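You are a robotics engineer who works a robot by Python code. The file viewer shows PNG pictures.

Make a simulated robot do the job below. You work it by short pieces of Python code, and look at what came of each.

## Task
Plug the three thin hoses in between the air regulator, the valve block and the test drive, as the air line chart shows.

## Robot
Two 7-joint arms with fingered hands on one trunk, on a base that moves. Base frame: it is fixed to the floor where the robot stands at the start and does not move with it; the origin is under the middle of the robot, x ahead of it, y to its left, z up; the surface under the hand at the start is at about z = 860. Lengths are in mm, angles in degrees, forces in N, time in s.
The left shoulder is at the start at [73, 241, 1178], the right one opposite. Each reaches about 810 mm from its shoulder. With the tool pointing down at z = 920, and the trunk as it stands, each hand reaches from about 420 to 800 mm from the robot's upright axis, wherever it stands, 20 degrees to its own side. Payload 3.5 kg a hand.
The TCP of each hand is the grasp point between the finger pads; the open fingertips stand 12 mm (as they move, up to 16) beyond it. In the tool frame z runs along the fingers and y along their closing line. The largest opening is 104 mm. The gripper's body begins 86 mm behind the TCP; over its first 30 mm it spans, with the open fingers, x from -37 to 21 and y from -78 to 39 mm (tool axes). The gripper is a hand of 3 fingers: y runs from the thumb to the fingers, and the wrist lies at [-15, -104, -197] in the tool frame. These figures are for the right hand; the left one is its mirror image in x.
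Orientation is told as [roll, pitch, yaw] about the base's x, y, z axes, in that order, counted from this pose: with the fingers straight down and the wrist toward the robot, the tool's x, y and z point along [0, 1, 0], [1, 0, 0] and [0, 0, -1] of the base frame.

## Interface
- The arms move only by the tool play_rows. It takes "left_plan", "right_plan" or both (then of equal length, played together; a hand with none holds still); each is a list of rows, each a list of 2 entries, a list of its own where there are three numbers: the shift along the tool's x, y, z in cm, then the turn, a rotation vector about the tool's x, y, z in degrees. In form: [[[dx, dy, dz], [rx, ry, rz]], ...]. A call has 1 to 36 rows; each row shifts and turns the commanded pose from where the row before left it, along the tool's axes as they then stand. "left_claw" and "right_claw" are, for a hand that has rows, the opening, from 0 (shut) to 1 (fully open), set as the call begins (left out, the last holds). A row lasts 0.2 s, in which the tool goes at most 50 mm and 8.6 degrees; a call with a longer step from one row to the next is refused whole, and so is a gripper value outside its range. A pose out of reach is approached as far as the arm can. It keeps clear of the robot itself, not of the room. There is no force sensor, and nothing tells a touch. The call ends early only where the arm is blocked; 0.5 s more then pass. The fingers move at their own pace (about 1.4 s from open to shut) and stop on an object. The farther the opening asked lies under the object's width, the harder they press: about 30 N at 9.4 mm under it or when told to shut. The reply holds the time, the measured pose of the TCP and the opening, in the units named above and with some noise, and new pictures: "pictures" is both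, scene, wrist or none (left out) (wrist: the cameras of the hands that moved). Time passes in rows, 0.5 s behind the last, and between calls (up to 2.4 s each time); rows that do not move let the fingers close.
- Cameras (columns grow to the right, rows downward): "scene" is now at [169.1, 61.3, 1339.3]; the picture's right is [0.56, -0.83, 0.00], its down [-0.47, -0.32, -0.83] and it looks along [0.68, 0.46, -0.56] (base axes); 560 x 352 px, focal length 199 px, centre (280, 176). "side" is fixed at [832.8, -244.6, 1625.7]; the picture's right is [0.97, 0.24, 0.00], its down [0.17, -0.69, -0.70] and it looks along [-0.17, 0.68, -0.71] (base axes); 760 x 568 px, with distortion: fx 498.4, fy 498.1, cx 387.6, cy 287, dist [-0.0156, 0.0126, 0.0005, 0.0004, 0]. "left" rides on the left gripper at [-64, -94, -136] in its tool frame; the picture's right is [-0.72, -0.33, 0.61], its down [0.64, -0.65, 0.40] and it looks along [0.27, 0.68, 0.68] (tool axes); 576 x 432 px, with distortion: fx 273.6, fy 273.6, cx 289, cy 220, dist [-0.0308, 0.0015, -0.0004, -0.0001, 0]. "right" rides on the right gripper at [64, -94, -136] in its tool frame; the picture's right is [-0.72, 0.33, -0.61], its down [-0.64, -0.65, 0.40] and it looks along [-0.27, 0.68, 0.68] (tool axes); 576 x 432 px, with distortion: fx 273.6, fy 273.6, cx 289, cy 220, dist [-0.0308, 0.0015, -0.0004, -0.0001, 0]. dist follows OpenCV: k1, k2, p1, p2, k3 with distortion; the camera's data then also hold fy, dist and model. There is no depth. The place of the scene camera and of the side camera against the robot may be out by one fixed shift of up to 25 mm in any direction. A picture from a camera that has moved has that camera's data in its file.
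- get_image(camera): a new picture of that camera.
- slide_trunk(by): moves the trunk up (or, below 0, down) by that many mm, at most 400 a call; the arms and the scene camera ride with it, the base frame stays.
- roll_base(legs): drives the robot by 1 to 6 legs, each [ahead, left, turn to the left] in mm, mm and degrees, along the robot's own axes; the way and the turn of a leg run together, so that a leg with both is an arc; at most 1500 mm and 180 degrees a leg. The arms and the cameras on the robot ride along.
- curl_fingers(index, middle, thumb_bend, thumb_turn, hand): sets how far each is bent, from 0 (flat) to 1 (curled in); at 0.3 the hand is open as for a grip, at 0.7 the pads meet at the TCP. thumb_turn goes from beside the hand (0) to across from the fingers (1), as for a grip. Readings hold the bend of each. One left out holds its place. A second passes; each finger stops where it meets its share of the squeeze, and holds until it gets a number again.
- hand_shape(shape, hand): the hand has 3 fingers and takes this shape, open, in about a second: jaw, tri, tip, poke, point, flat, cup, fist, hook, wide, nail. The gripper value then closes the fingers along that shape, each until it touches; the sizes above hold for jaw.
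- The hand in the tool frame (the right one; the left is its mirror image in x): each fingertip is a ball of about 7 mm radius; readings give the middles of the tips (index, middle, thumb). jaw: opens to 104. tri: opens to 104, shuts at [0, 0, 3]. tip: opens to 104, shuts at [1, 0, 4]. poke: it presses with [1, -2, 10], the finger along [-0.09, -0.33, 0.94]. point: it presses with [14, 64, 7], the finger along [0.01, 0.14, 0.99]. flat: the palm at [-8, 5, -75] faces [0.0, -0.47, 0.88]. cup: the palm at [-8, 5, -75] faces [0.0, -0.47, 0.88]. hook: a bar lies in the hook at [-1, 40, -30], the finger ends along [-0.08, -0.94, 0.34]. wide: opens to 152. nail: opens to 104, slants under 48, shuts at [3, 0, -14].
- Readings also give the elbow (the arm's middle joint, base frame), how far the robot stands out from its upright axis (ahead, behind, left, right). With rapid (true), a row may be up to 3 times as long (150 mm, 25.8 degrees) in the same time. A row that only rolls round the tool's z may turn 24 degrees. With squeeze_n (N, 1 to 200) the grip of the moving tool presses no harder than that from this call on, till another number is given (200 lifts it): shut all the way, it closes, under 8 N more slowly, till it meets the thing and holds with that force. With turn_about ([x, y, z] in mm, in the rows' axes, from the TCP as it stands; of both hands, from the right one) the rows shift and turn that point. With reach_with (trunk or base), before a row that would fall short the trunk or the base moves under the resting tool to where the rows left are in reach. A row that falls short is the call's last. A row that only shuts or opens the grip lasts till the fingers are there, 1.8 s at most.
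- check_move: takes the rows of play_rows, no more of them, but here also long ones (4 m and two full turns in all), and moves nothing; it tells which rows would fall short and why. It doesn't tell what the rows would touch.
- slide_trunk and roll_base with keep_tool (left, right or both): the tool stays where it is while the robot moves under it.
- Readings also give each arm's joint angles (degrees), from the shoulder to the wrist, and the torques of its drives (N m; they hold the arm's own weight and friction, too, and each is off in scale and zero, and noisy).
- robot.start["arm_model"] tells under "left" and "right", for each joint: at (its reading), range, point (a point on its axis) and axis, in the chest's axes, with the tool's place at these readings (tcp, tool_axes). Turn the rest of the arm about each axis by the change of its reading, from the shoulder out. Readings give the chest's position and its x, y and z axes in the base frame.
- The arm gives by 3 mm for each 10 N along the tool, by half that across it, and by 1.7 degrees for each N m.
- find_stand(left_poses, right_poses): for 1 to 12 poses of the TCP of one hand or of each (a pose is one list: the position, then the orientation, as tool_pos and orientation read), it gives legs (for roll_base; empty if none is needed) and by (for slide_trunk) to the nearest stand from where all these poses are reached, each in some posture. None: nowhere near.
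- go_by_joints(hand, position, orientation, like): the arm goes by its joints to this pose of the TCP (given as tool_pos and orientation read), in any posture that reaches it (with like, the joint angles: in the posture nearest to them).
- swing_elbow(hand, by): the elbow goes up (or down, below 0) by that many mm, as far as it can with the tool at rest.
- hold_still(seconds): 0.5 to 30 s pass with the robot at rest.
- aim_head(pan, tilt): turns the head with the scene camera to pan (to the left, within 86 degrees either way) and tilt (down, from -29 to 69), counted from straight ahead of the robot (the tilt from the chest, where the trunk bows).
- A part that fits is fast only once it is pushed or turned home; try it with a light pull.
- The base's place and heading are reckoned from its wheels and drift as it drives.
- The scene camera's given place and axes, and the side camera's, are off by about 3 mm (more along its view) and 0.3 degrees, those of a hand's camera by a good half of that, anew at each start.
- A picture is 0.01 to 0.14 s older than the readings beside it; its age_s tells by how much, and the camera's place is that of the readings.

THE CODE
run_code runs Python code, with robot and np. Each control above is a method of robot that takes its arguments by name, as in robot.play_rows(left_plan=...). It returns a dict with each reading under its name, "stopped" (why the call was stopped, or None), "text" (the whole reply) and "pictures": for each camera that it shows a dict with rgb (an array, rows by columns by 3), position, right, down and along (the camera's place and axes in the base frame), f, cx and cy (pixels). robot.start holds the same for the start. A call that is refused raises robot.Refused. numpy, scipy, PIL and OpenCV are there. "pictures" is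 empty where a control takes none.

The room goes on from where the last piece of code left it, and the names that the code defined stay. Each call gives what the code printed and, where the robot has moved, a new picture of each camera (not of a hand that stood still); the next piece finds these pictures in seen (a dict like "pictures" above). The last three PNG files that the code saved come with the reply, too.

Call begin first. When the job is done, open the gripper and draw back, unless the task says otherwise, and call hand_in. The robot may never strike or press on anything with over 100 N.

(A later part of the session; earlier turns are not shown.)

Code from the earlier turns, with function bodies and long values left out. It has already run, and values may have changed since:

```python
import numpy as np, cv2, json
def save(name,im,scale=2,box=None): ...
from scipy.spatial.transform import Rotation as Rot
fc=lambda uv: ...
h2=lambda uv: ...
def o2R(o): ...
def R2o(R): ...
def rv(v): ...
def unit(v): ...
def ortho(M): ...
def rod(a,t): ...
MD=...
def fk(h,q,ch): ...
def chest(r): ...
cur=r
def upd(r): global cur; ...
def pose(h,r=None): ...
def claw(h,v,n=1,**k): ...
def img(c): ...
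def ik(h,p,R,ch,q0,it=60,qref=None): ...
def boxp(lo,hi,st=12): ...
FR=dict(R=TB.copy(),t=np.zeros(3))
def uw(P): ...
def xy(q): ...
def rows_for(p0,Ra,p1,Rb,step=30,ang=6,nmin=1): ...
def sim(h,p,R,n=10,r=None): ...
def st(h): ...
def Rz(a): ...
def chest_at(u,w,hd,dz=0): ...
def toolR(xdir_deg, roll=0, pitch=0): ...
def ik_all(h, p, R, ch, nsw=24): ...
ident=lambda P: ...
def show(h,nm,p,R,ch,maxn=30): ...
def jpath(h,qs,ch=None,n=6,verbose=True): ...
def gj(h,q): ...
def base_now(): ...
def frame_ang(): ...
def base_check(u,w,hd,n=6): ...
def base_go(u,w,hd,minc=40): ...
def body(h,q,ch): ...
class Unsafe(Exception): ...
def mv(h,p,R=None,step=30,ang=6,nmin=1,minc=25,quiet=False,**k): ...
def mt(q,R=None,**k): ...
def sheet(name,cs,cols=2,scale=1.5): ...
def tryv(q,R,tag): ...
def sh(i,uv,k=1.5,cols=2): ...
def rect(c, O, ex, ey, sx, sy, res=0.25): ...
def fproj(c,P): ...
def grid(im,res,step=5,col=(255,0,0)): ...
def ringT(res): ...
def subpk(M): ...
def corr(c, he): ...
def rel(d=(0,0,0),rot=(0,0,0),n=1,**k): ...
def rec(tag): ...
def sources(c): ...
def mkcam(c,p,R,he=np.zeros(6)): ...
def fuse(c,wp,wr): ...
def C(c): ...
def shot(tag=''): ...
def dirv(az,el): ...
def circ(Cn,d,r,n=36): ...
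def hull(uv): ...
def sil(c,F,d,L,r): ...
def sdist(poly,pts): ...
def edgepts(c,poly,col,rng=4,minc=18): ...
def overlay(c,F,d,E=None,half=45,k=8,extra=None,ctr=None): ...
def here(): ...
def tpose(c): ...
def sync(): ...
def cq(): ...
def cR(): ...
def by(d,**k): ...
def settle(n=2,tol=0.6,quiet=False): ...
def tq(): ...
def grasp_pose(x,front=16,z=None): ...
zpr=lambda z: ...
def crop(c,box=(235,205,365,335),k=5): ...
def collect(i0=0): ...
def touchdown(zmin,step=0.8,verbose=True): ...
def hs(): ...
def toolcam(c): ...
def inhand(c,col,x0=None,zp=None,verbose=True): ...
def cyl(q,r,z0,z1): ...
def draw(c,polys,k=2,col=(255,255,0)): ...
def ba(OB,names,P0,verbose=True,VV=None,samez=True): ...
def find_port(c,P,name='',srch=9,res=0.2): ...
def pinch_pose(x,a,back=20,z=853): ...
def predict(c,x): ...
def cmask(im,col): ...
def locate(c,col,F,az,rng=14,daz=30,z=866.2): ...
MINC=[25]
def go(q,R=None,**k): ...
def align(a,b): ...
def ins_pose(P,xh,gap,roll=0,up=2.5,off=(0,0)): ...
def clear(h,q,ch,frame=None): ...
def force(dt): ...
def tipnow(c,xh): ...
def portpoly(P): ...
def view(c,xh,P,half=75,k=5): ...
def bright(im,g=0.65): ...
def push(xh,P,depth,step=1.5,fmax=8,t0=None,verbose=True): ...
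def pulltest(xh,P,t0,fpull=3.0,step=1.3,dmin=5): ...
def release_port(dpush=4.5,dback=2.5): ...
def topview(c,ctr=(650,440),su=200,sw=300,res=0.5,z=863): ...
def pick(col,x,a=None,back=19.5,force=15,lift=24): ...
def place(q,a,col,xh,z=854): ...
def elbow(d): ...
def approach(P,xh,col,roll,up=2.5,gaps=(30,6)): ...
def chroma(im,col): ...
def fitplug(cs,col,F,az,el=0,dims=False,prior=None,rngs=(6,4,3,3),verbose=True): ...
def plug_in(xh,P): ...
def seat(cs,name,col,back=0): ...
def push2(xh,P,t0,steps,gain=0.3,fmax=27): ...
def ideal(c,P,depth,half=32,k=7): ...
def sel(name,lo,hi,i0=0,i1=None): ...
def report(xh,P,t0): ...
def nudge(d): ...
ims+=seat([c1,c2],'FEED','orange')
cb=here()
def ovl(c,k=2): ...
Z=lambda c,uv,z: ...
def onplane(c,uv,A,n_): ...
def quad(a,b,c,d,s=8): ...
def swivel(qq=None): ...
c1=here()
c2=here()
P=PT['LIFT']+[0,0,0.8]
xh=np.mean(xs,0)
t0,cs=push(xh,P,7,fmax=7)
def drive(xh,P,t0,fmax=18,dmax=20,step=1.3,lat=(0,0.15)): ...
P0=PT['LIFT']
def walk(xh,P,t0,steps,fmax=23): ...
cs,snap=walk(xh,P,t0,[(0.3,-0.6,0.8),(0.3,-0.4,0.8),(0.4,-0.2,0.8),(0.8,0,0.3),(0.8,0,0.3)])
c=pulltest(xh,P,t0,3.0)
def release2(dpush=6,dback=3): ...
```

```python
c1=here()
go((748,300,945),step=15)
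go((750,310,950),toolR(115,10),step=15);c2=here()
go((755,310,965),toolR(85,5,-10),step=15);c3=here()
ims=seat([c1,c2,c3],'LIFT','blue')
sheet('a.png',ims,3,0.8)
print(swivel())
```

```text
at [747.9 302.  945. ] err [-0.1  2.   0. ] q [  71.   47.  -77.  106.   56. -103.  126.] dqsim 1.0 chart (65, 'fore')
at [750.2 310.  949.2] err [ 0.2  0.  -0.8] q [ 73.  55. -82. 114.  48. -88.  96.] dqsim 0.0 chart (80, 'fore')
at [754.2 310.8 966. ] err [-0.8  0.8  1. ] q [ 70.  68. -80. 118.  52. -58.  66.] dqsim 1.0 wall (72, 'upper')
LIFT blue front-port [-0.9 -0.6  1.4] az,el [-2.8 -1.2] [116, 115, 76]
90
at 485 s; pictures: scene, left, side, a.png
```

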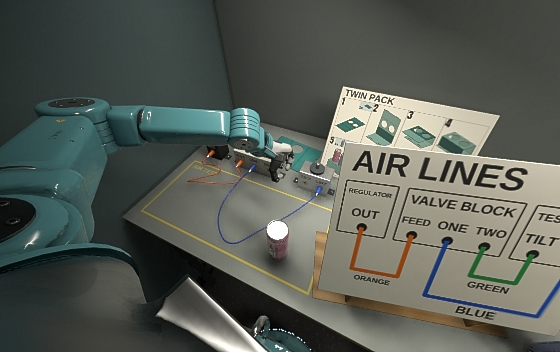

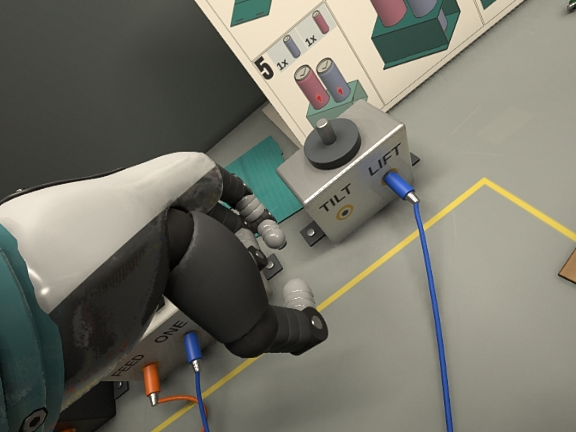

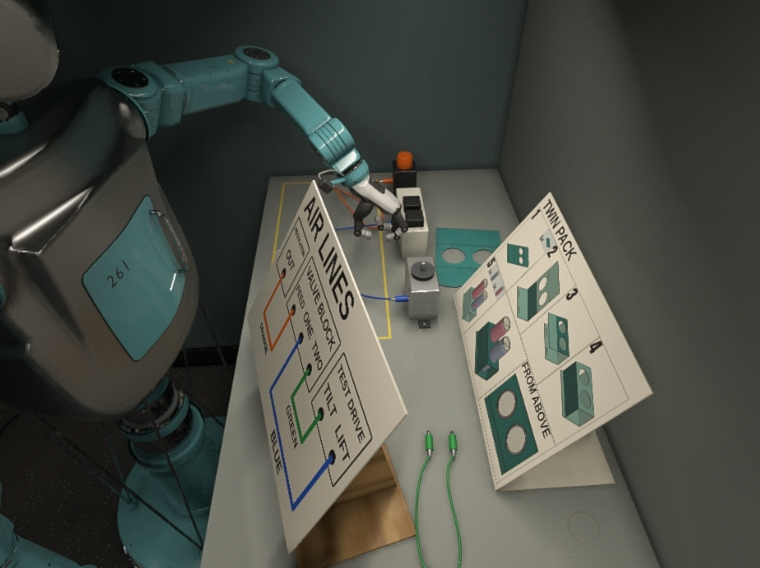

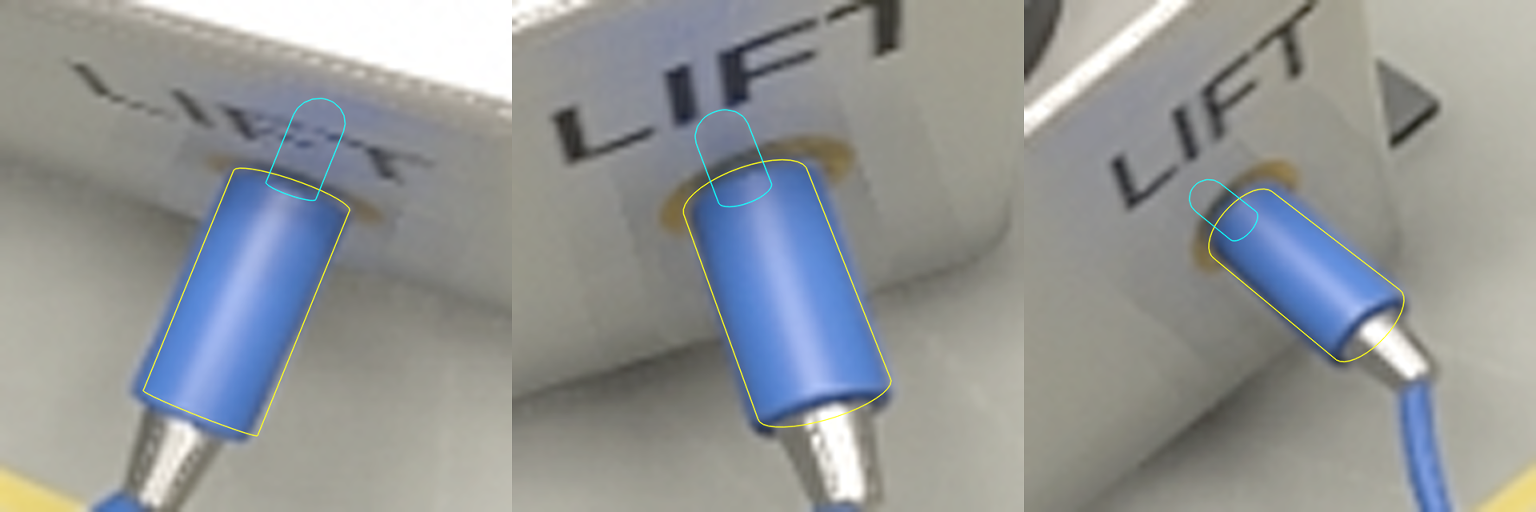

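```python
G1=np.array([813.8,-96,853.]);G2=np.array([853.4,-101,853.])
for nm,G in(('g1',G1),('g2',G2)):
  for (u,w,hd) in [(241,126,-10.4),(241,126,-20),(241,126,-30),(241,126,-40)]:
    res=[]
    for dz in (0,80):
      ch=chest_at(u,w,hd,dz)
      for xd in (90,75,60):
        for pt in (10,20,30):
          for ro in (0,-10):
            R=toolR(xd,ro,-pt);best=None
            for sw,q in ik_all('left',G,R,ch,24):
                if not 30<=sw<=120: continue
                c_=clear('left',q,ch,ident);c_.pop('table');m=min(v[0] for v in c_.values())
                lim=np.minimum(q-MD['left']['rg'][:,0],MD['left']['rg'][:,1]-q).min()
                if lim>6 and q[5]<0 and(best is None or m>best[0]): best=(m,min(c_.items(),key=lambda k:k[1][0]),int(sw),q.round(0))
            if best: res.append((best[0],dz,xd,pt,ro,best[1:]))
    res.sort(key=lambda r:-r[0]);print(nm,hd)
    for xd in (90,75,60):
        for r in [r for r in res if r[2]==xd and r[4]==0][:2]: print('   ',r)
```

```text
g1 -10.4
    (-31, 0, 90, 20, 0, (('chart', (-31, 'fore')), 105, array([  92.,   -7., -112.,   62.,   50.,  -51.,  109.])))
    (-31, 0, 90, 30, 0, (('chart', (-31, 'fore')), 105, array([  91.,   -1., -113.,   68.,   40.,  -44.,  122.])))
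    (-1, 0, 75, 30, 0, (('chart', (-1, 'fore')), 105, array([  90.,    2., -112.,   65.,   52.,  -30.,   99.])))
    (-11, 80, 75, 30, 0, (('chart', (-11, 'fore')), 105, array([  80.,   -4., -116.,   49.,   49.,  -21.,   98.])))
    (23, 0, 60, 30, 0, (('chart', (23, 'fore')), 105, array([  89.,    1., -111.,   55.,   92.,  -21.,   48.])))
    (7, 0, 60, 20, 0, (('chart', (7, 'fore')), 105, array([  91.,   -2., -111.,   56.,   77.,  -30.,   58.])))
g1 -20
    (-16, 0, 90, 20, 0, (('chart', (-16, 'fore')), 105, array([  93.,    9., -111.,   78.,   44.,  -57.,  119.])))
    (-17, 0, 90, 30, 0, (('chart', (-17, 'fore')), 105, array([  92.,   14., -113.,   83.,   34.,  -50.,  131.])))
    (11, 0, 75, 30, 0, (('chart', (11, 'fore')), 105, array([  92.,   17., -112.,   80.,   40.,  -35.,  112.])))
    (6, 80, 75, 30, 0, (('chart', (6, 'fore')), 105, array([  82.,   13., -114.,   68.,   30.,  -28.,  117.])))
    (39, 0, 60, 30, 0, (('chart', (39, 'fore')), 105, array([  91.,   18., -110.,   73.,   66.,  -22.,   75.])))
    (32, 80, 60, 30, 0, (('chart', (32, 'fore')), 105, array([  81.,   13., -112.,   59.,   67.,  -14.,   69.])))
g1 -30
    (0, 0, 90, 20, 0, (('chart', (0, 'fore')), 120, array([ 104.,   19., -126.,   91.,   44.,  -55.,  136.])))
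    (-4, 0, 90, 10, 0, (('chart', (-4, 'fore')), 105, array([  95.,   19., -111.,   85.,   47.,  -69.,  116.])))
    (18, 0, 75, 30, 0, (('chart', (18, 'fore')), 120, array([ 103.,   28., -128.,   93.,   28.,  -35.,  137.])))
    (18, 80, 75, 30, 0, (('chart', (18, 'fore')), 120, array([  91.,   24., -128.,   82.,   16.,  -31.,  145.])))
    (48, 0, 60, 30, 0, (('chart', (48, 'fore')), 120, array([ 102.,   30., -127.,   87.,   39.,  -18.,  113.])))
    (46, 80, 60, 30, 0, (('chart', (46, 'fore')), 105, array([  81.,   30., -110.,   75.,   38.,  -18.,   97.])))
g1 -40
    (7, 0, 90, 20, 0, (('chart', (7, 'fore')), 105, array([  95.,   40., -113.,  103.,   35.,  -67.,  132.])))
    (6, 0, 90, 30, 0, (('chart', (6, 'fore')), 120, array([ 105.,   38., -132.,  107.,   26.,  -55.,  155.])))
    (23, 0, 75, 30, 0, (('chart', (23, 'fore')), 120, array([ 105.,   44., -132.,  104.,   21.,  -39.,  143.])))
    (22, 0, 75, 20, 0, (('chart', (22, 'fore')), 105, array([  94.,   45., -112.,  103.,   35.,  -54.,  117.])))
    (51, 0, 60, 30, 0, (('chart', (51, 'fore')), 105, array([  90.,   52., -110.,   99.,   38.,  -28.,  101.])))
    (47, 80, 60, 30, 0, (('chart', (47, 'fore')), 90, array([ 63.,  48., -84.,  88.,  34., -27.,  86.])))
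g2 -10.4
    (-11, 0, 90, 30, 0, (('chart', (-11, 'fore')), 105, array([  89.,   -5., -112.,   54.,   49.,  -37.,  110.])))
    (-31, 0, 90, 20, 0, (('chart', (-31, 'fore')), 105, array([  90.,  -12., -111.,   45.,   58.,  -45.,   97.])))
    (14, 0, 75, 30, 0, (('chart', (14, 'fore')), 105, array([  88.,   -4., -111.,   48.,   72.,  -25.,   76.])))
    (-9, 0, 75, 20, 0, (('chart', (-9, 'fore')), 90, array([ 84.,  -7., -97.,  43.,  60., -40.,  68.])))
    (17, 0, 60, 30, 0, (('chart', (17, 'fore')), 75, array([ 79.,  -8., -82.,  30.,  91., -34.,  17.])))
    (1, 0, 60, 20, 0, (('chart', (1, 'fore')), 75, array([ 80., -10., -83.,  32.,  73., -39.,  28.])))
g2 -20
    (7, 0, 90, 30, 0, (('chart', (7, 'fore')), 120, array([  99.,    8., -125.,   72.,   43.,  -38.,  133.])))
    (1, 80, 90, 30, 0, (('chart', (1, 'fore')), 105, array([  81.,    6., -114.,   58.,   32.,  -36.,  127.])))
    (24, 0, 75, 30, 0, (('chart', (24, 'fore')), 75, array([ 74.,  16., -81.,  68.,  43., -42.,  79.])))
    (22, 80, 75, 30, 0, (('chart', (22, 'fore')), 90, array([ 74.,  10., -98.,  53.,  45., -26.,  87.])))
    (24, 0, 60, 20, 0, (('poster', (24, 'fing')), 75, array([ 77.,  12., -80.,  59.,  58., -44.,  49.])))
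    (21, 0, 60, 10, 0, (('chart', (21, 'fore')), 105, array([  93.,    7., -109.,   59.,   67.,  -39.,   62.])))
g2 -30
    (21, 0, 90, 30, 0, (('chart', (21, 'fore')), 120, array([ 101.,   23., -127.,   86.,   35.,  -44.,  143.])))
    (20, 0, 90, 20, 0, (('chart', (20, 'fore')), 105, array([  93.,   23., -111.,   82.,   43.,  -57.,  119.])))
    (29, 0, 75, 20, 0, (('poster', (29, 'fing')), 90, array([ 83.,  29., -93.,  81.,  41., -51.,  92.])))
    (29, 80, 75, 20, 0, (('poster', (29, 'fing')), 90, array([ 75.,  24., -95.,  70.,  34., -42.,  95.])))
    (30, 0, 60, 10, 0, (('poster', (30, 'fing')), 75, array([ 74.,  26., -77.,  76.,  43., -57.,  60.])))
    (25, 80, 60, 10, 0, (('chart', (25, 'fore')), 75, array([ 68.,  22., -78.,  65.,  39., -47.,  59.])))
g2 -40
    (29, 0, 90, 30, 0, (('chart', (29, 'fore')), 105, array([  91.,   44., -111.,   98.,   27.,  -54.,  136.])))
    (21, 0, 90, 20, 0, (('chart', (21, 'cam')), 90, array([ 80.,  42., -92.,  95.,  33., -68., 115.])))
    (29, 0, 75, 20, 0, (('poster', (29, 'fing')), 75, array([ 64.,  44., -68.,  94.,  33., -61.,  87.])))
    (29, 80, 75, 20, 0, (('poster', (29, 'fing')), 75, array([ 57.,  39., -70.,  84.,  25., -52.,  89.])))
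    (30, 0, 60, 10, 0, (('poster', (30, 'fing')), 75, array([ 67.,  42., -69.,  90.,  40., -61.,  65.])))
    (30, 80, 60, 10, 0, (('poster', (30, 'fing')), 75, array([ 60.,  38., -70.,  80.,  33., -51.,  65.])))
at 485 s; pictures: none, as the robot has not moved
```

```python
res=[]
for (u,w,hd) in [(241,126,-30),(241,126,-40),(241,126,-50),(241,200,-40),(241,200,-50)]:
      dz=80;ch=chest_at(u,w,hd,dz)
      for xd in (70,60,50):
        for pt in (15,22,30):
          for ro in (0,7):
            R=toolR(xd,ro,-pt);best=None
            for sw,q in ik_all('left',G1,R,ch,24):
                if not 45<=sw<=105: continue
                c_=clear('left',q,ch,ident);c_.pop('table');m=min(v[0] for v in c_.values())
                lim=np.minimum(q-MD['left']['rg'][:,0],MD['left']['rg'][:,1]-q).min()
                if lim>6 and q[5]<0 and(best is None or m>best[0]): best=(m,min(c_.items(),key=lambda k:k[1][0]),int(sw),q.round(0))
            if best: res.append((best[0],(w,hd),xd,pt,ro,best[1:]))
res.sort(key=lambda r:-r[0])
for xd in (70,60,50):
  for pt in (15,22,30):
    for ro in (0,7):
        for r in [r for r in res if r[2]==xd and r[4]==ro and r[3]==pt][:2]: print('   ',r)
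```

```text
(28, (200, -50), 70, 15, 0, (('chart', (28, 'upper')), 105, array([  83.,   42., -109.,   89.,   30.,  -51.,  115.])))
    (21, (126, -50), 70, 15, 0, (('chart', (21, 'upper')), 90, array([ 59.,  57., -80., 102.,  22., -56., 102.])))
    (37, (200, -50), 70, 15, 7, (('chart', (37, 'cam')), 90, array([ 71.,  44., -88.,  84.,  39., -53.,  93.])))
    (32, (200, -40), 70, 15, 7, (('chart', (32, 'fore')), 90, array([ 76.,  27., -94.,  71.,  45., -49.,  86.])))
    (32, (200, -50), 70, 22, 0, (('chart', (32, 'fore')), 105, array([  80.,   46., -108.,   90.,   24.,  -44.,  121.])))
    (29, (126, -40), 70, 22, 0, (('chart', (29, 'upper')), 105, array([  81.,   43., -110.,   92.,   23.,  -41.,  118.])))
    (47, (200, -50), 70, 22, 7, (('chart', (47, 'fore')), 90, array([ 67.,  47., -85.,  86.,  38., -45.,  95.])))
    (42, (200, -40), 70, 22, 7, (('chart', (42, 'fore')), 105, array([  84.,   29., -110.,   73.,   48.,  -35.,   99.])))
    (33, (200, -50), 70, 30, 0, (('chart', (33, 'fore')), 105, array([  77.,   49., -106.,   90.,   15.,  -37.,  130.])))
    (30, (126, -40), 70, 30, 0, (('chart', (30, 'fore')), 105, array([  78.,   46., -108.,   92.,   15.,  -33.,  126.])))
    (48, (126, -40), 70, 30, 7, (('poster', (48, 'fing')), 90, array([ 65.,  47., -86.,  88.,  39., -34.,  91.])))
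    (48, (200, -40), 70, 30, 7, (('chart', (48, 'fore')), 90, array([ 71.,  33., -91.,  74.,  43., -33.,  91.])))
    (37, (200, -50), 60, 15, 0, (('chart', (37, 'fore')), 90, array([ 68.,  46., -87.,  88.,  30., -48.,  90.])))
    (32, (200, -40), 60, 15, 0, (('chart', (32, 'fore')), 105, array([  84.,   28., -110.,   75.,   40.,  -38.,   96.])))
    (45, (200, -50), 60, 15, 7, (('chart', (45, 'fore')), 75, array([ 57.,  43., -66.,  83.,  41., -53.,  68.])))
    (43, (200, -40), 60, 15, 7, (('chart', (43, 'fore')), 90, array([ 76.,  28., -93.,  68.,  52., -43.,  71.])))
    (47, (200, -50), 60, 22, 0, (('chart', (47, 'fore')), 105, array([  79.,   48., -106.,   88.,   28.,  -34.,  108.])))
    (42, (200, -40), 60, 22, 0, (('chart', (42, 'fore')), 105, array([  82.,   31., -110.,   75.,   37.,  -30.,  100.])))
    (50, (200, -40), 60, 22, 7, (('poster', (50, 'fing')), 90, array([ 74.,  31., -91.,  69.,  56., -36.,  69.])))
    (50, (200, -50), 60, 22, 7, (('poster', (50, 'fing')), 75, array([ 54.,  45., -63.,  83.,  44., -46.,  67.])))
    (51, (200, -50), 60, 30, 0, (('chart', (51, 'fore')), 90, array([ 60.,  51., -81.,  87.,  29., -30.,  95.])))
    (50, (200, -40), 60, 30, 0, (('chart', (50, 'fore')), 105, array([  80.,   33., -109.,   74.,   32.,  -22.,  107.])))
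    (44, (126, -30), 60, 30, 7, (('poster', (44, 'fing')), 75, array([ 63.,  29., -75.,  69.,  64., -35.,  46.])))
    (44, (126, -40), 60, 30, 7, (('poster', (44, 'fing')), 60, array([ 42.,  38., -45.,  82.,  52., -45.,  45.])))
    (49, (200, -50), 50, 15, 0, (('chart', (49, 'fing')), 90, array([ 67.,  47., -85.,  85.,  38., -40.,  75.])))
    (46, (200, -40), 50, 15, 0, (('chart', (46, 'upper')), 105, array([  83.,   29., -109.,   72.,   48.,  -30.,   79.])))
    (52, (200, -50), 50, 15, 7, (('chart', (52, 'fing')), 75, array([ 57.,  43., -65.,  79.,  49., -49.,  52.])))
    (48, (200, -40), 50, 15, 7, (('chart', (48, 'fore')), 75, array([ 67.,  27., -75.,  65.,  55., -46.,  46.])))
    (52, (126, -40), 50, 22, 0, (('chart', (52, 'upper')), 90, array([ 66.,  46., -85.,  85.,  47., -30.,  64.])))
    (52, (200, -40), 50, 22, 0, (('chart', (52, 'fing')), 90, array([ 72.,  33., -91.,  71.,  52., -29.,  64.])))
    (47, (126, -30), 50, 22, 7, (('poster', (47, 'fing')), 75, array([ 66.,  26., -76.,  65.,  68., -41.,  32.])))
    (47, (126, -40), 50, 22, 7, (('poster', (47, 'fing')), 60, array([ 47.,  36., -48.,  79.,  54., -51.,  33.])))
    (46, (126, -30), 50, 30, 0, (('poster', (46, 'fing')), 75, array([ 62.,  30., -74.,  69.,  70., -30.,  33.])))
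    (46, (126, -40), 50, 30, 0, (('poster', (46, 'fing')), 90, array([ 63.,  47., -83.,  82.,  61., -22.,  53.])))
    (41, (126, -30), 50, 30, 7, (('poster', (41, 'fing')), 60, array([ 58.,  23., -58.,  61.,  72., -45.,  18.])))
    (41, (126, -40), 50, 30, 7, (('poster', (41, 'fing')), 75, array([ 54.,  42., -63.,  76.,  74., -37.,  30.])))
at 485 s; pictures: none, as the robot has not moved
```

```python
go((790,330,1030),toolR(50,3,-22),step=20);print(swivel())
def sim_base(u,w,hd,n=8):
    B,h0=base_now();B1=xy([u,w,0]);h1=hd+frame_ang();ch=chest(cur);p,R=pose('left');q=np.array(cur['left_joint angles'],float)
    for t in np.linspace(0,1,n+1)[1:]:
        Q=Rz((h1-h0)*t);c2=(B+(B1-B)*t+Q@(ch[0]-B),Q@ch[1])
        q,e=ik('left',p,R,c2,q);cl=clear('left',q,c2);cr=clear('right',cur['right_joint angles'],c2)
        print(q.round(0),round(e,1),'elb',uw(fk('left',q,c2)[2][3]).round(0),{k:v for k,v in cl.items() if v[0]<120},'R',{k:v for k,v in cr.items() if v[0]<150})
sim_base(241,175,-42)
```

```text
at [ 790.5  329.4 1030.7] err [ 0.5 -0.6  0.7] q [ 77.  66. -74.  89. 110. -58.  -9.] dqsim 2.0 wall (79, 'upper')
86
[ 76.  72. -74.  93. 110. -56.  -7.] 0.0 elb [ 530.  592. 1226.] {'wall': (71, 'upper')} R {}
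[ 74.  79. -74.  97. 111. -54.  -7.] 0.0 elb [ 534.  598. 1235.] {'wall': (65, 'upper')} R {}
[ 73.  86. -75. 101. 113. -51.  -7.] 0.0 elb [ 537.  603. 1245.] {'wall': (60, 'upper')} R {}
[ 71.  92. -75. 104. 115. -48.  -7.] 0.0 elb [ 541.  605. 1258.] {'wall': (58, 'upper')} R {}
[ 70.  99. -77. 107. 118. -45.  -9.] 0.0 elb [ 544.  605. 1271.] {'wall': (58, 'upper')} R {}
[ 70. 105. -79. 109. 120. -43. -11.] 0.0 elb [ 546.  603. 1285.] {'wall': (60, 'upper')} R {}
[ 70. 112. -82. 111. 123. -41. -13.] 0.0 elb [ 548.  599. 1297.] {'wall': (64, 'upper')} R {}
[ 71. 118. -86. 113. 126. -39. -16.] 0.0 elb [ 549.  594. 1306.] {'wall': (69, 'upper')} R {}
at 487 s; pictures: scene, left, side
```

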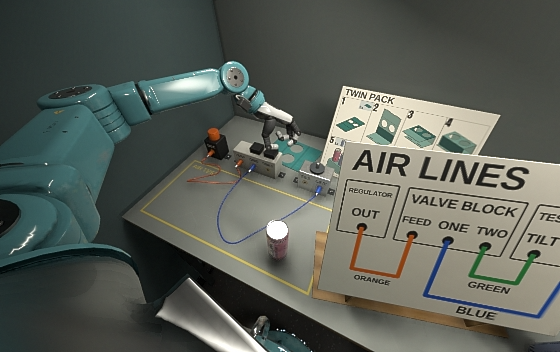

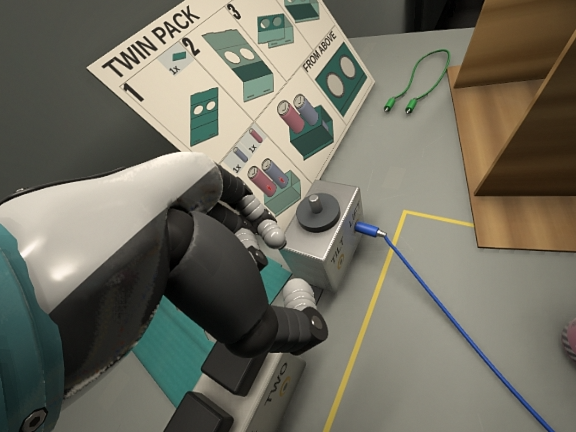

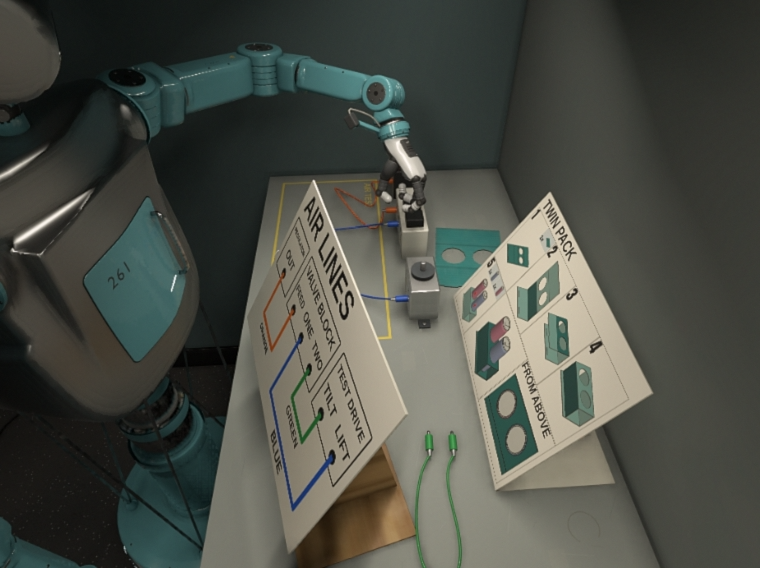

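```python
go((800,250,1035),step=20);print(swivel())
sim_base(241,175,-42,4)
r=upd(robot.roll_base(legs=[[0,0,-15]],keep_tool='left'));sync();B,h0=base_now();print('base',uw(B)[:2],h0-frame_ang(),r['stopped']);st('left');print(swivel())
```

```text
at [ 801.4  249.6 1033.1] err [ 1.4 -0.4 -1.9] q [ 81.  56. -78.  89. 102. -55.   4.] dqsim 1.0 wall (116, 'upper')
84
[ 79.  69. -77.  98. 101. -52.   8.] 0.0 elb [ 576.  563. 1227.] {'wall': (100, 'upper')} R {}
[ 76.  81. -78. 105. 102. -48.  10.] 0.0 elb [ 587.  573. 1242.] {'wall': (90, 'upper')} R {}
[ 74.  94. -79. 111. 104. -43.  11.] 0.0 elb [ 594.  576. 1262.] {'wall': (87, 'upper')} R {}
[ 73. 107. -82. 116. 107. -38.   9.] 0.0 elb [ 598.  573. 1286.] {'wall': (90, 'upper')} R {}
base [242.  116.8] -25.4 None
left uwz [ 801.   249.2 1032.8] o [-22.1   2.7 -23.7] q [ 73.5  83.1 -74.6 104.1 105.6 -49.    4.7] w 28.3 elb [ 576.3  561.4 1243.6]
    {'chart': (121, 'cam'), 'poster': (158, 'fing'), 'can': (195, 'fing'), 'can2': (565, 'fing'), 'wall': (104, 'upper'), 'table': (217, 'hand'), 'dev': (177, 'cam')}
92
at 491 s; pictures: scene, right, left, side
```

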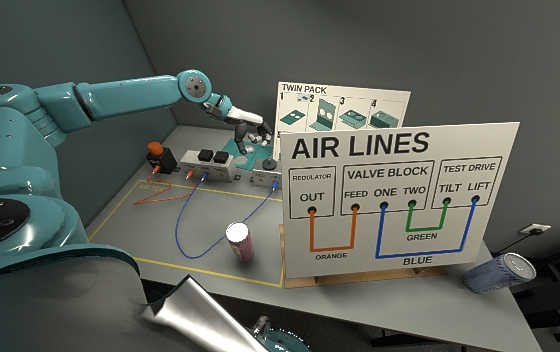

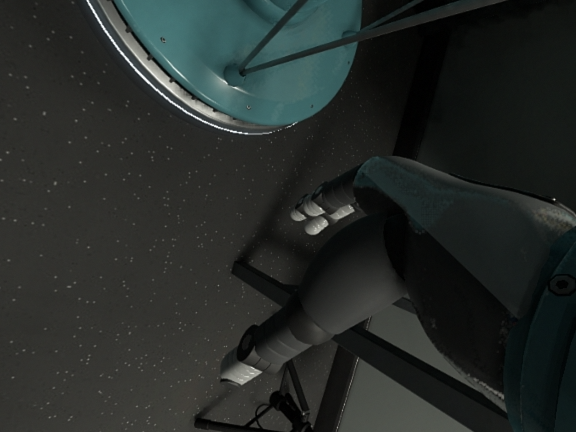

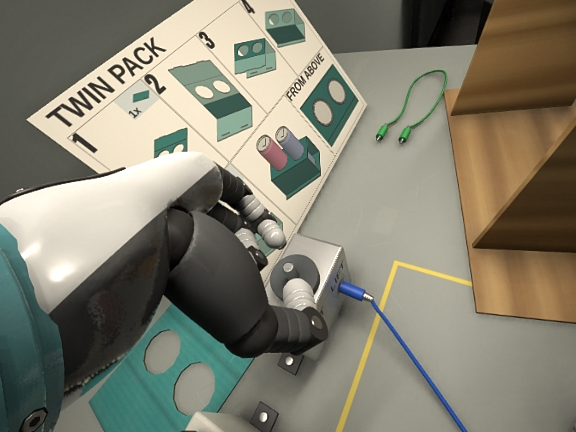

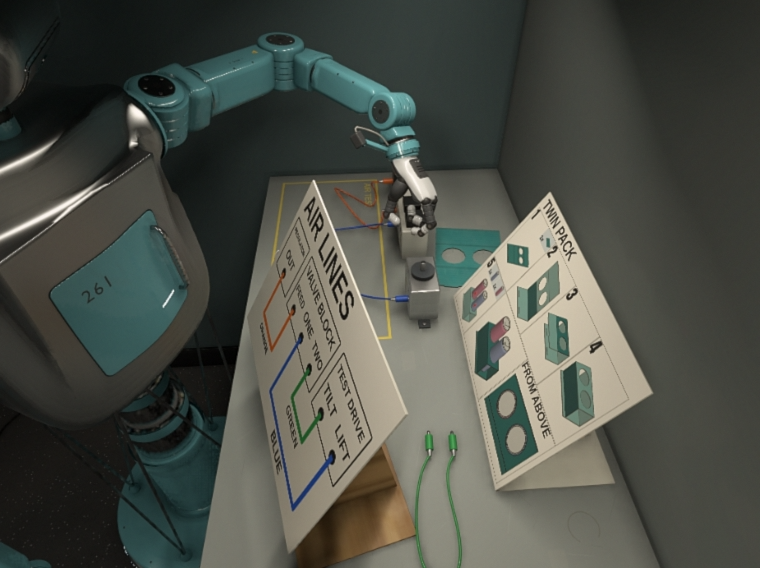

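```python
def base_keep(u,w,hd):
    B,h0=base_now();d=Rz(-h0)@(xy([u,w,0])-B);dh=hd+frame_ang()-h0;legs=[]
    if np.linalg.norm(d)>4: legs.append([float(d[0]),float(d[1]),0])
    if abs(dh)>0.7: legs.append([0,0,float(dh)])
    r=upd(robot.roll_base(legs=legs,keep_tool='left'));sync();B,h0=base_now();print('base',uw(B)[:2],h0-frame_ang(),r['stopped']);st('left');print(swivel())
base_keep(240,185,-42)
c=here();save('a.png',ovl(c),1)
```

```text
base [237.9 189.6] -42.5 None
left uwz [ 800.4  244.8 1033.1] o [-22.1   2.5 -24.4] q [ 70.4 104.5 -78.5 117.  104.7 -38.1  12.6] w 28.3 elb [ 613.2  581.8 1281.8]
    {'chart': (117, 'cam'), 'poster': (157, 'fing'), 'can': (195, 'fing'), 'can2': (559, 'fing'), 'wall': (84, 'upper'), 'table': (216, 'hand'), 'dev': (177, 'cam')}
102
at 496 s; pictures: scene, right, left, side, a.png
```

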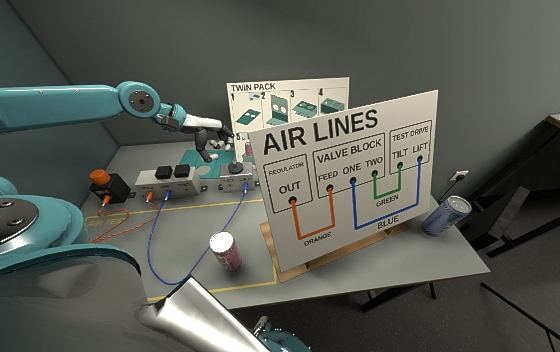

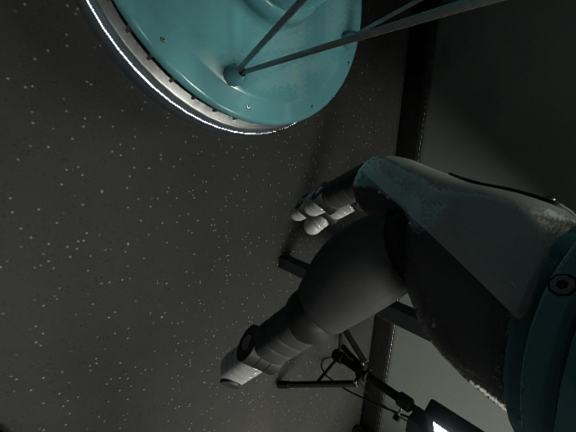

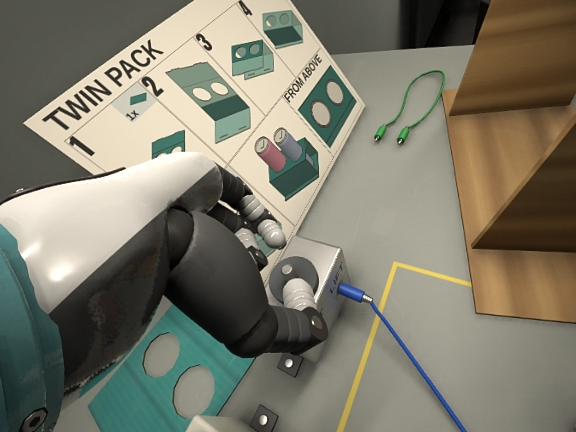

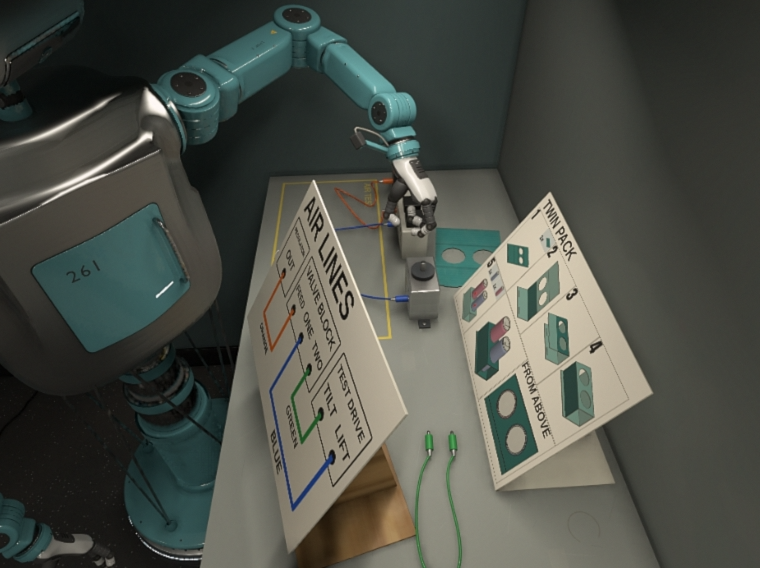

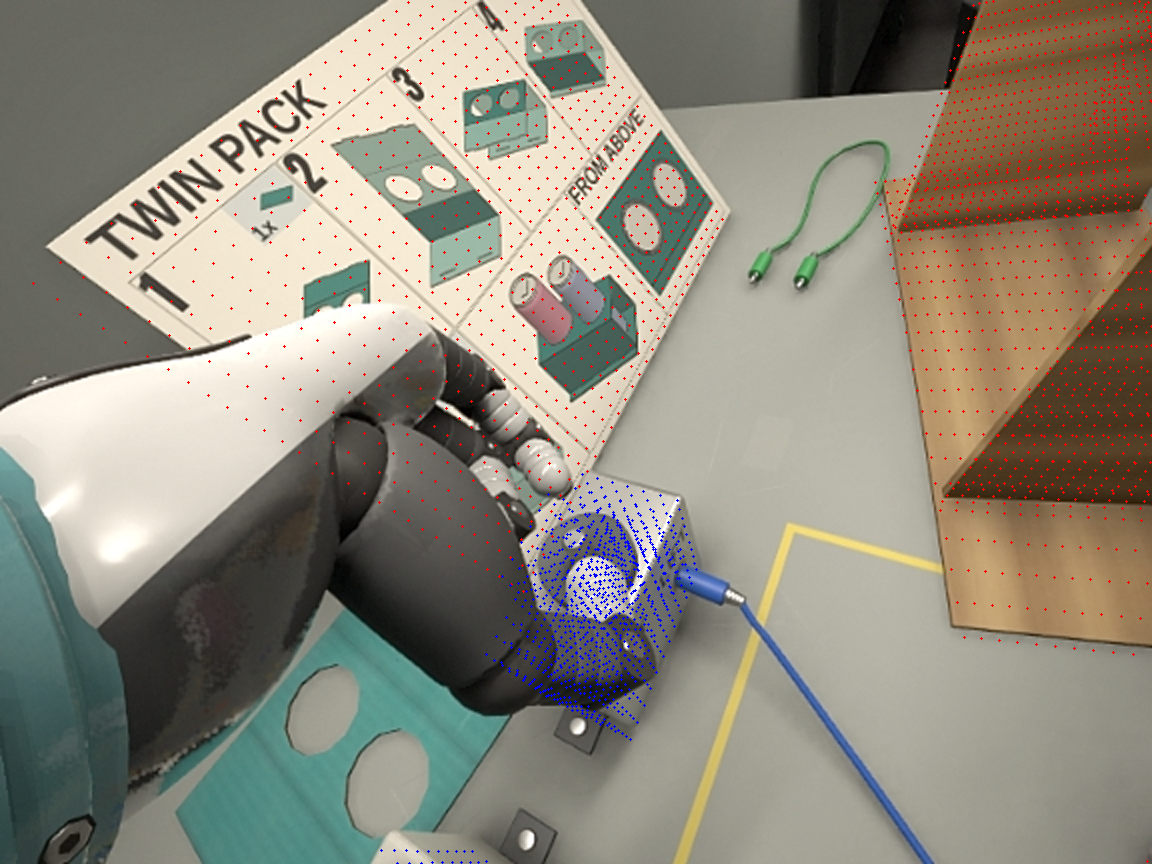

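```python
FR0={k:v.copy() for k,v in FR.items()}
old=np.array([[674.2,170,864],[688.7,93,865],Z(cb,(642,380),860.5),Z(cb,(556,236),866.2),Z(cb,(523,252),866.2)])
new=np.array([Z(c,(953,626),864),Z(c,(945,495),865),Z(c,(790,526),860.5),Z(c,(806,270),866.2),Z(c,(762,265),866.2)])
print(old,new,new-old,sep='\n')
```

```text
[[674.2 170.  864. ]
 [688.7  93.  865. ]
 [765.5 140.1 860.5]
 [813.6 -94.4 866.2]
 [853.9 -99.7 866.2]]
[[ 675.   165.2  864. ]
 [ 688.2   88.1  865. ]
 [ 765.7  132.1  860.5]
 [ 811.9 -103.2  866.2]
 [ 849.7 -106.2  866.2]]
[[ 0.8 -4.8  0. ]
 [-0.5 -4.9  0. ]
 [ 0.1 -8.1  0. ]
 [-1.6 -8.8  0. ]
 [-4.2 -6.5  0. ]]
at 496 s; pictures: none, as the robot has not moved
```

```python
FR['t']=FR['t']-FR['R']@np.array([0.5,6,0])
Rg=toolR(56,3,-24)
def simpath(pts,q=None):
    q=np.array(cur['left_joint angles'],float) if q is None else q;p0,Ra=pose('left');ch=chest(cur)
    for qq,R in pts:
        p=xy(qq);R=FR['R']@R;rvv=Rot.from_matrix(Ra.T@R).as_rotvec();worst={};em=0
        for t in np.linspace(0,1,9)[1:]:
            q,e=ik('left',p0+(p-p0)*t,Ra@Rot.from_rotvec(rvv*t).as_matrix(),ch,q);em=max(em,e)
            for k,v in clear('left',q,ch).items():
                if k not in worst or v[0]<worst[k][0]: worst[k]=v
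        p0,Ra=p,R;print(np.round(qq),q.round(0),'sw',swivel(q),round(em,1),{k:v for k,v in worst.items() if v[0]<90})
simpath([((815,130,1010),Rg),((820,30,960),Rg),((818,-50,910),Rg),((814,-95,885),Rg),((814,-100,853),Rg)])
```

```text
[ 815  130 1010] [ 69.  84. -75. 114.  75. -41.  51.] sw 94 0.0 {'chart': (63, 'cam'), 'wall': (83, 'upper')}
[820  30 960] [ 68.  63. -77. 101.  61. -42.  61.] sw 89 0.0 {'chart': (61, 'cam')}
[818 -50 910] [ 66.  46. -79.  85.  55. -40.  63.] sw 85 0.0 {'chart': (61, 'cam'), 'poster': (77, 'fing'), 'dev': (86, 'fore')}
[814 -95 885] [ 66.  37. -80.  74.  54. -38.  62.] sw 82 0.0 {'chart': (55, 'fore'), 'poster': (67, 'fing'), 'table': (66, 'hand'), 'dev': (83, 'fore')}
[ 814 -100  853] [ 64.  33. -80.  67.  54. -34.  60.] sw 83 0.1 {'chart': (46, 'fore'), 'poster': (51, 'fing'), 'table': (34, 'hand'), 'dev': (70, 'fore')}
at 496 s; pictures: none, as the robot has not moved
```

```python
go((815,130,1010),Rg,step=15,minc=40)
go((820,30,960),step=15,minc=40);cA=here()
go((818,-40,915),step=12,minc=40);cB=here()
xg1,im1=locate(cB,'green',np.array([814,-84,866.2]),90,rng=10,daz=21)
xg2,im2=locate(cB,'green',np.array([853,-88,866.2]),90,rng=10,daz=21)
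sheet('a.png',[bright(im1,0.8),bright(im2,0.8)],2,1)
```

```text
at [ 815.7  130.3 1010.8] err [0.7 0.3 0.8] q [ 68.  83. -74. 114.  75. -41.  50.] dqsim 1.0 chart (64, 'cam')
at [822.2  31.2 959.2] err [ 2.2  1.2 -0.8] q [ 69.  63. -78. 101.  61. -42.  61.] dqsim 2.0 chart (62, 'cam')
at [817.8 -38.9 914.8] err [-0.2  1.1 -0.2] q [ 66.  48. -78.  87.  55. -41.  63.] dqsim 1.0 poster (78, 'fing')
green score 0.86 front [814.6 -84.2 866.1] az 85.6 n 82
green score 0.81 front [853.9 -87.3 866.1] az 85.8 n 80
at 502 s; pictures: scene, left, side, a.png
```

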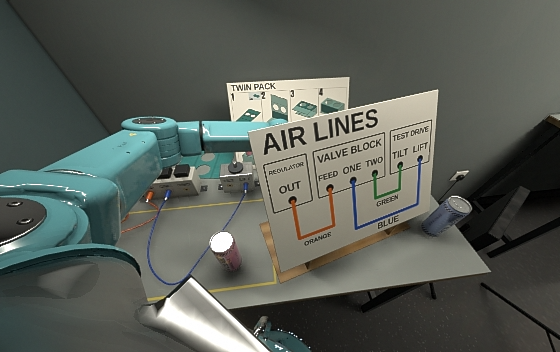

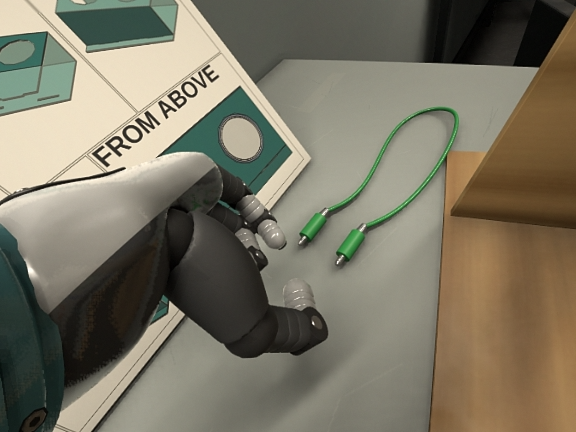

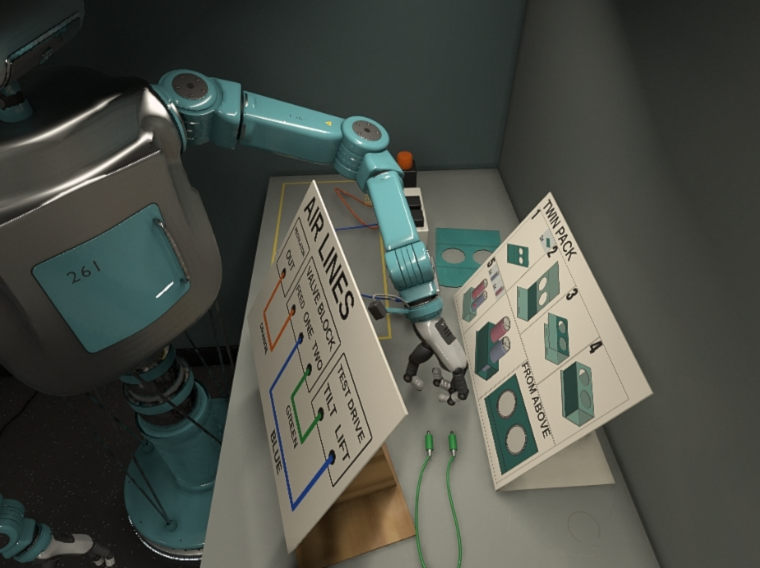

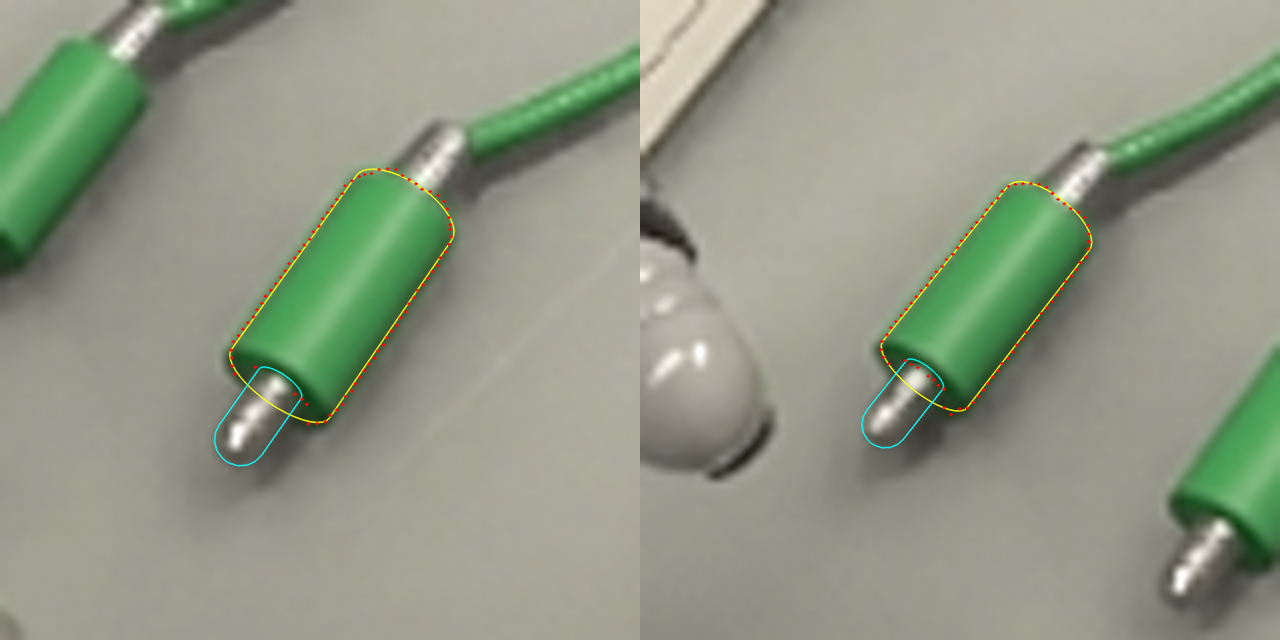

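```python
Rg=toolR(57,0,-25);PC=np.array([-2.5,-0.5,-14.5])
def ppose(x,R,back,z):
    G=x[:3]-back*dirv(x[3],0);G[2]=z;return G-R@PC
claw('left',0.245);hs()
print(simpath([(ppose(xg1,Rg,12.5,890),Rg),(ppose(xg1,Rg,12.5,867),Rg)]))
go(ppose(xg1,Rg,12.5,890),Rg,step=12,minc=30);c=settle()
x2,im=locate(c,'green',xg1[:3],xg1[3],rng=4,daz=9)
tp_=uw(c['tp'])+(FR['R'].T@c['tR']@np.array(c['tips']).T).T;print(tp_)
save('a.png',bright(crop(c,(215,175,385,345),3)),1)
```

```text
w 25.8 [[-1.8, 18.7, -14.7], [8.8, -3.9, -49.6], [-2.1, -18.9, -15.6]] [0.72, 0.94, 0.5, 1.0]
[ 812. -100.  876.] [ 63.  36. -78.  75.  45. -37.  70.] sw 81 0.0 {'chart': (44, 'fore'), 'poster': (67, 'fing'), 'table': (55, 'hand'), 'dev': (75, 'fore')}
[ 812. -100.  853.] [ 62.  34. -79.  71.  44. -34.  70.] sw 81 0.0 {'chart': (39, 'fore'), 'poster': (55, 'fing'), 'table': (32, 'hand'), 'dev': (65, 'fore')}
None
at [812.7 -98.9 876.3] err [0.7 1.3 0.5] q [ 63.  36. -77.  75.  44. -37.  70.] dqsim 1.0 chart (44, 'fore')
settled, left [-0.7  0.3 -0.4] [ 0.2 -0.2  0.1]
green score 0.34 front [814.8 -84.4 866.1] az 84.7 n 65
[[ 831.6 -108.2  888.3]
 [ 824.2  -74.8  915.7]
 [ 798.5  -85.8  890.5]]
at 506 s; pictures: scene, left, side, a.png
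```

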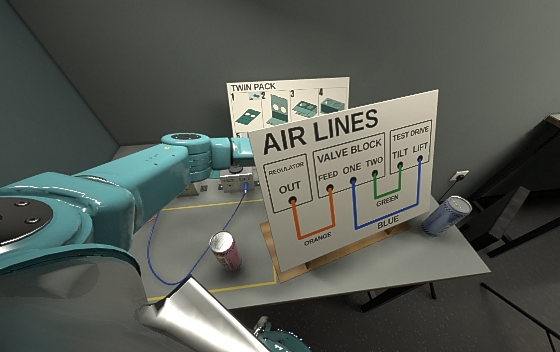

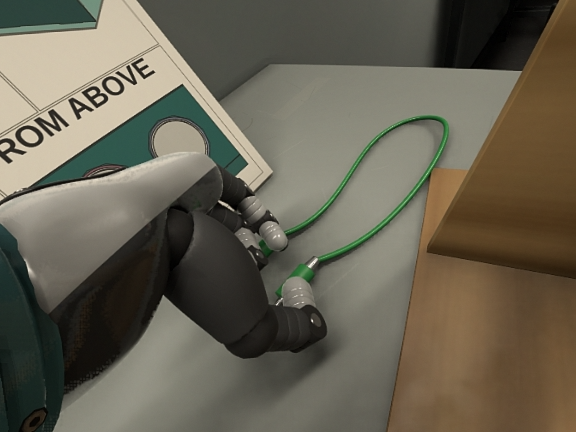

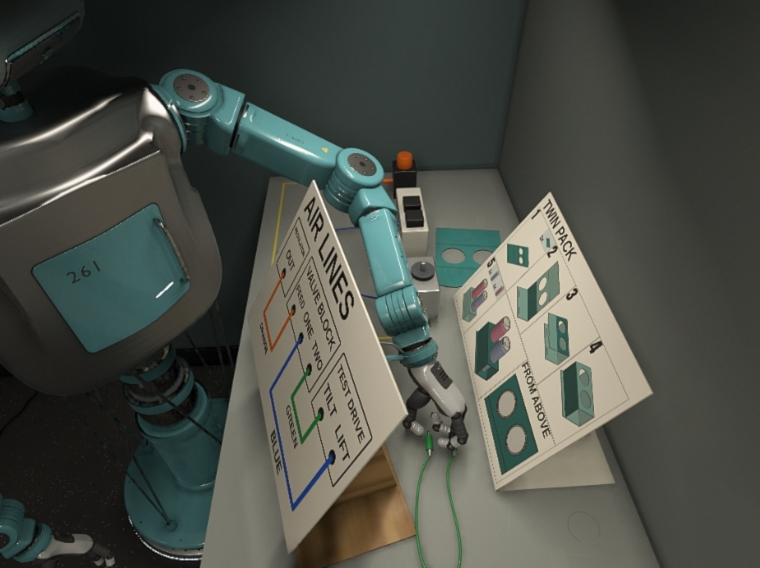

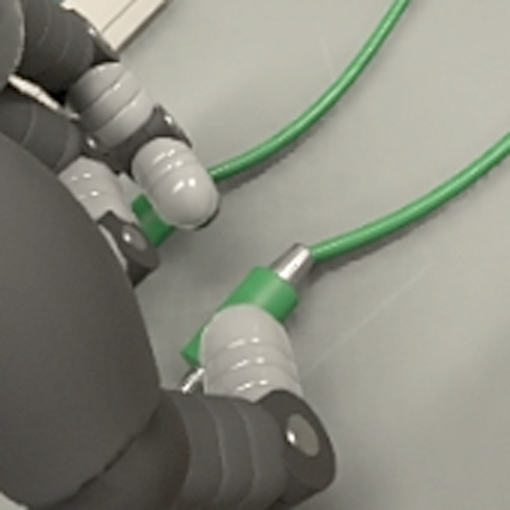

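```python
go(ppose(xg1,Rg,12.5,871.5),step=6,minc=28);settle(quiet=True)
zt=ppose(xg1,Rg,12.5,866.0)[2]
MINC[0]=25
c1=touchdown(zt,verbose=True)
tp_=uw(c1['tp'])+(FR['R'].T@c1['tR']@np.array(c1['tips']).T).T;print(tp_)
claw('left',0.0,n=1,squeeze_n=5);upd(robot.hold_still(seconds=0.7));hs();c2=here()
claw('left',0.0,n=3,squeeze_n=12);c3=here();hs()
by((0,3,16),step=6);c4=here();hs()
sheet('a.png',[bright(crop(c,(235,195,365,325),4)) for c in(c1,c2,c3,c4)],4,0.9)
```

```text
at [811.8 -99.7 858.4] err [-0.2  0.5  1.1] q [ 61.  34. -77.  72.  43. -35.  69.] dqsim 1.0 table (38, 'hand')
856.5 [ 812.1 -100.3  857.4] [-0.14  0.73 -0.09  0.28 -0.16 -0.07  0.1 ] [0.  0.8 0. ]
[[ 830.7 -107.3  871.6]
 [ 824.2  -74.7  896.3]
 [ 798.   -85.7  871.8]]
w 8.7 [[-3.9, 9.7, -14.6], [9.1, -4.4, -55.5], [-3.2, -14.0, -16.5]] [0.75, 0.98, 0.5, 1.0]
w 7.2 [[-2.9, 10.1, -13.3], [8.8, -2.7, -58.8], [-3.2, -14.0, -16.5]] [0.75, 1.0, 0.5, 1.0]
at [813.4 -99.2 872.4] err [ 1.4 -2.1 -0.1] q [ 63.  36. -78.  74.  45. -36.  70.] dqsim 0.0 chart (44, 'fore')
w 6.9 [[-4.3, 8.8, -14.0], [8.8, -2.2, -58.0], [-3.2, -14.0, -16.5]] [0.75, 1.0, 0.5, 1.0]
at 514 s; pictures: scene, left, side, a.png
```

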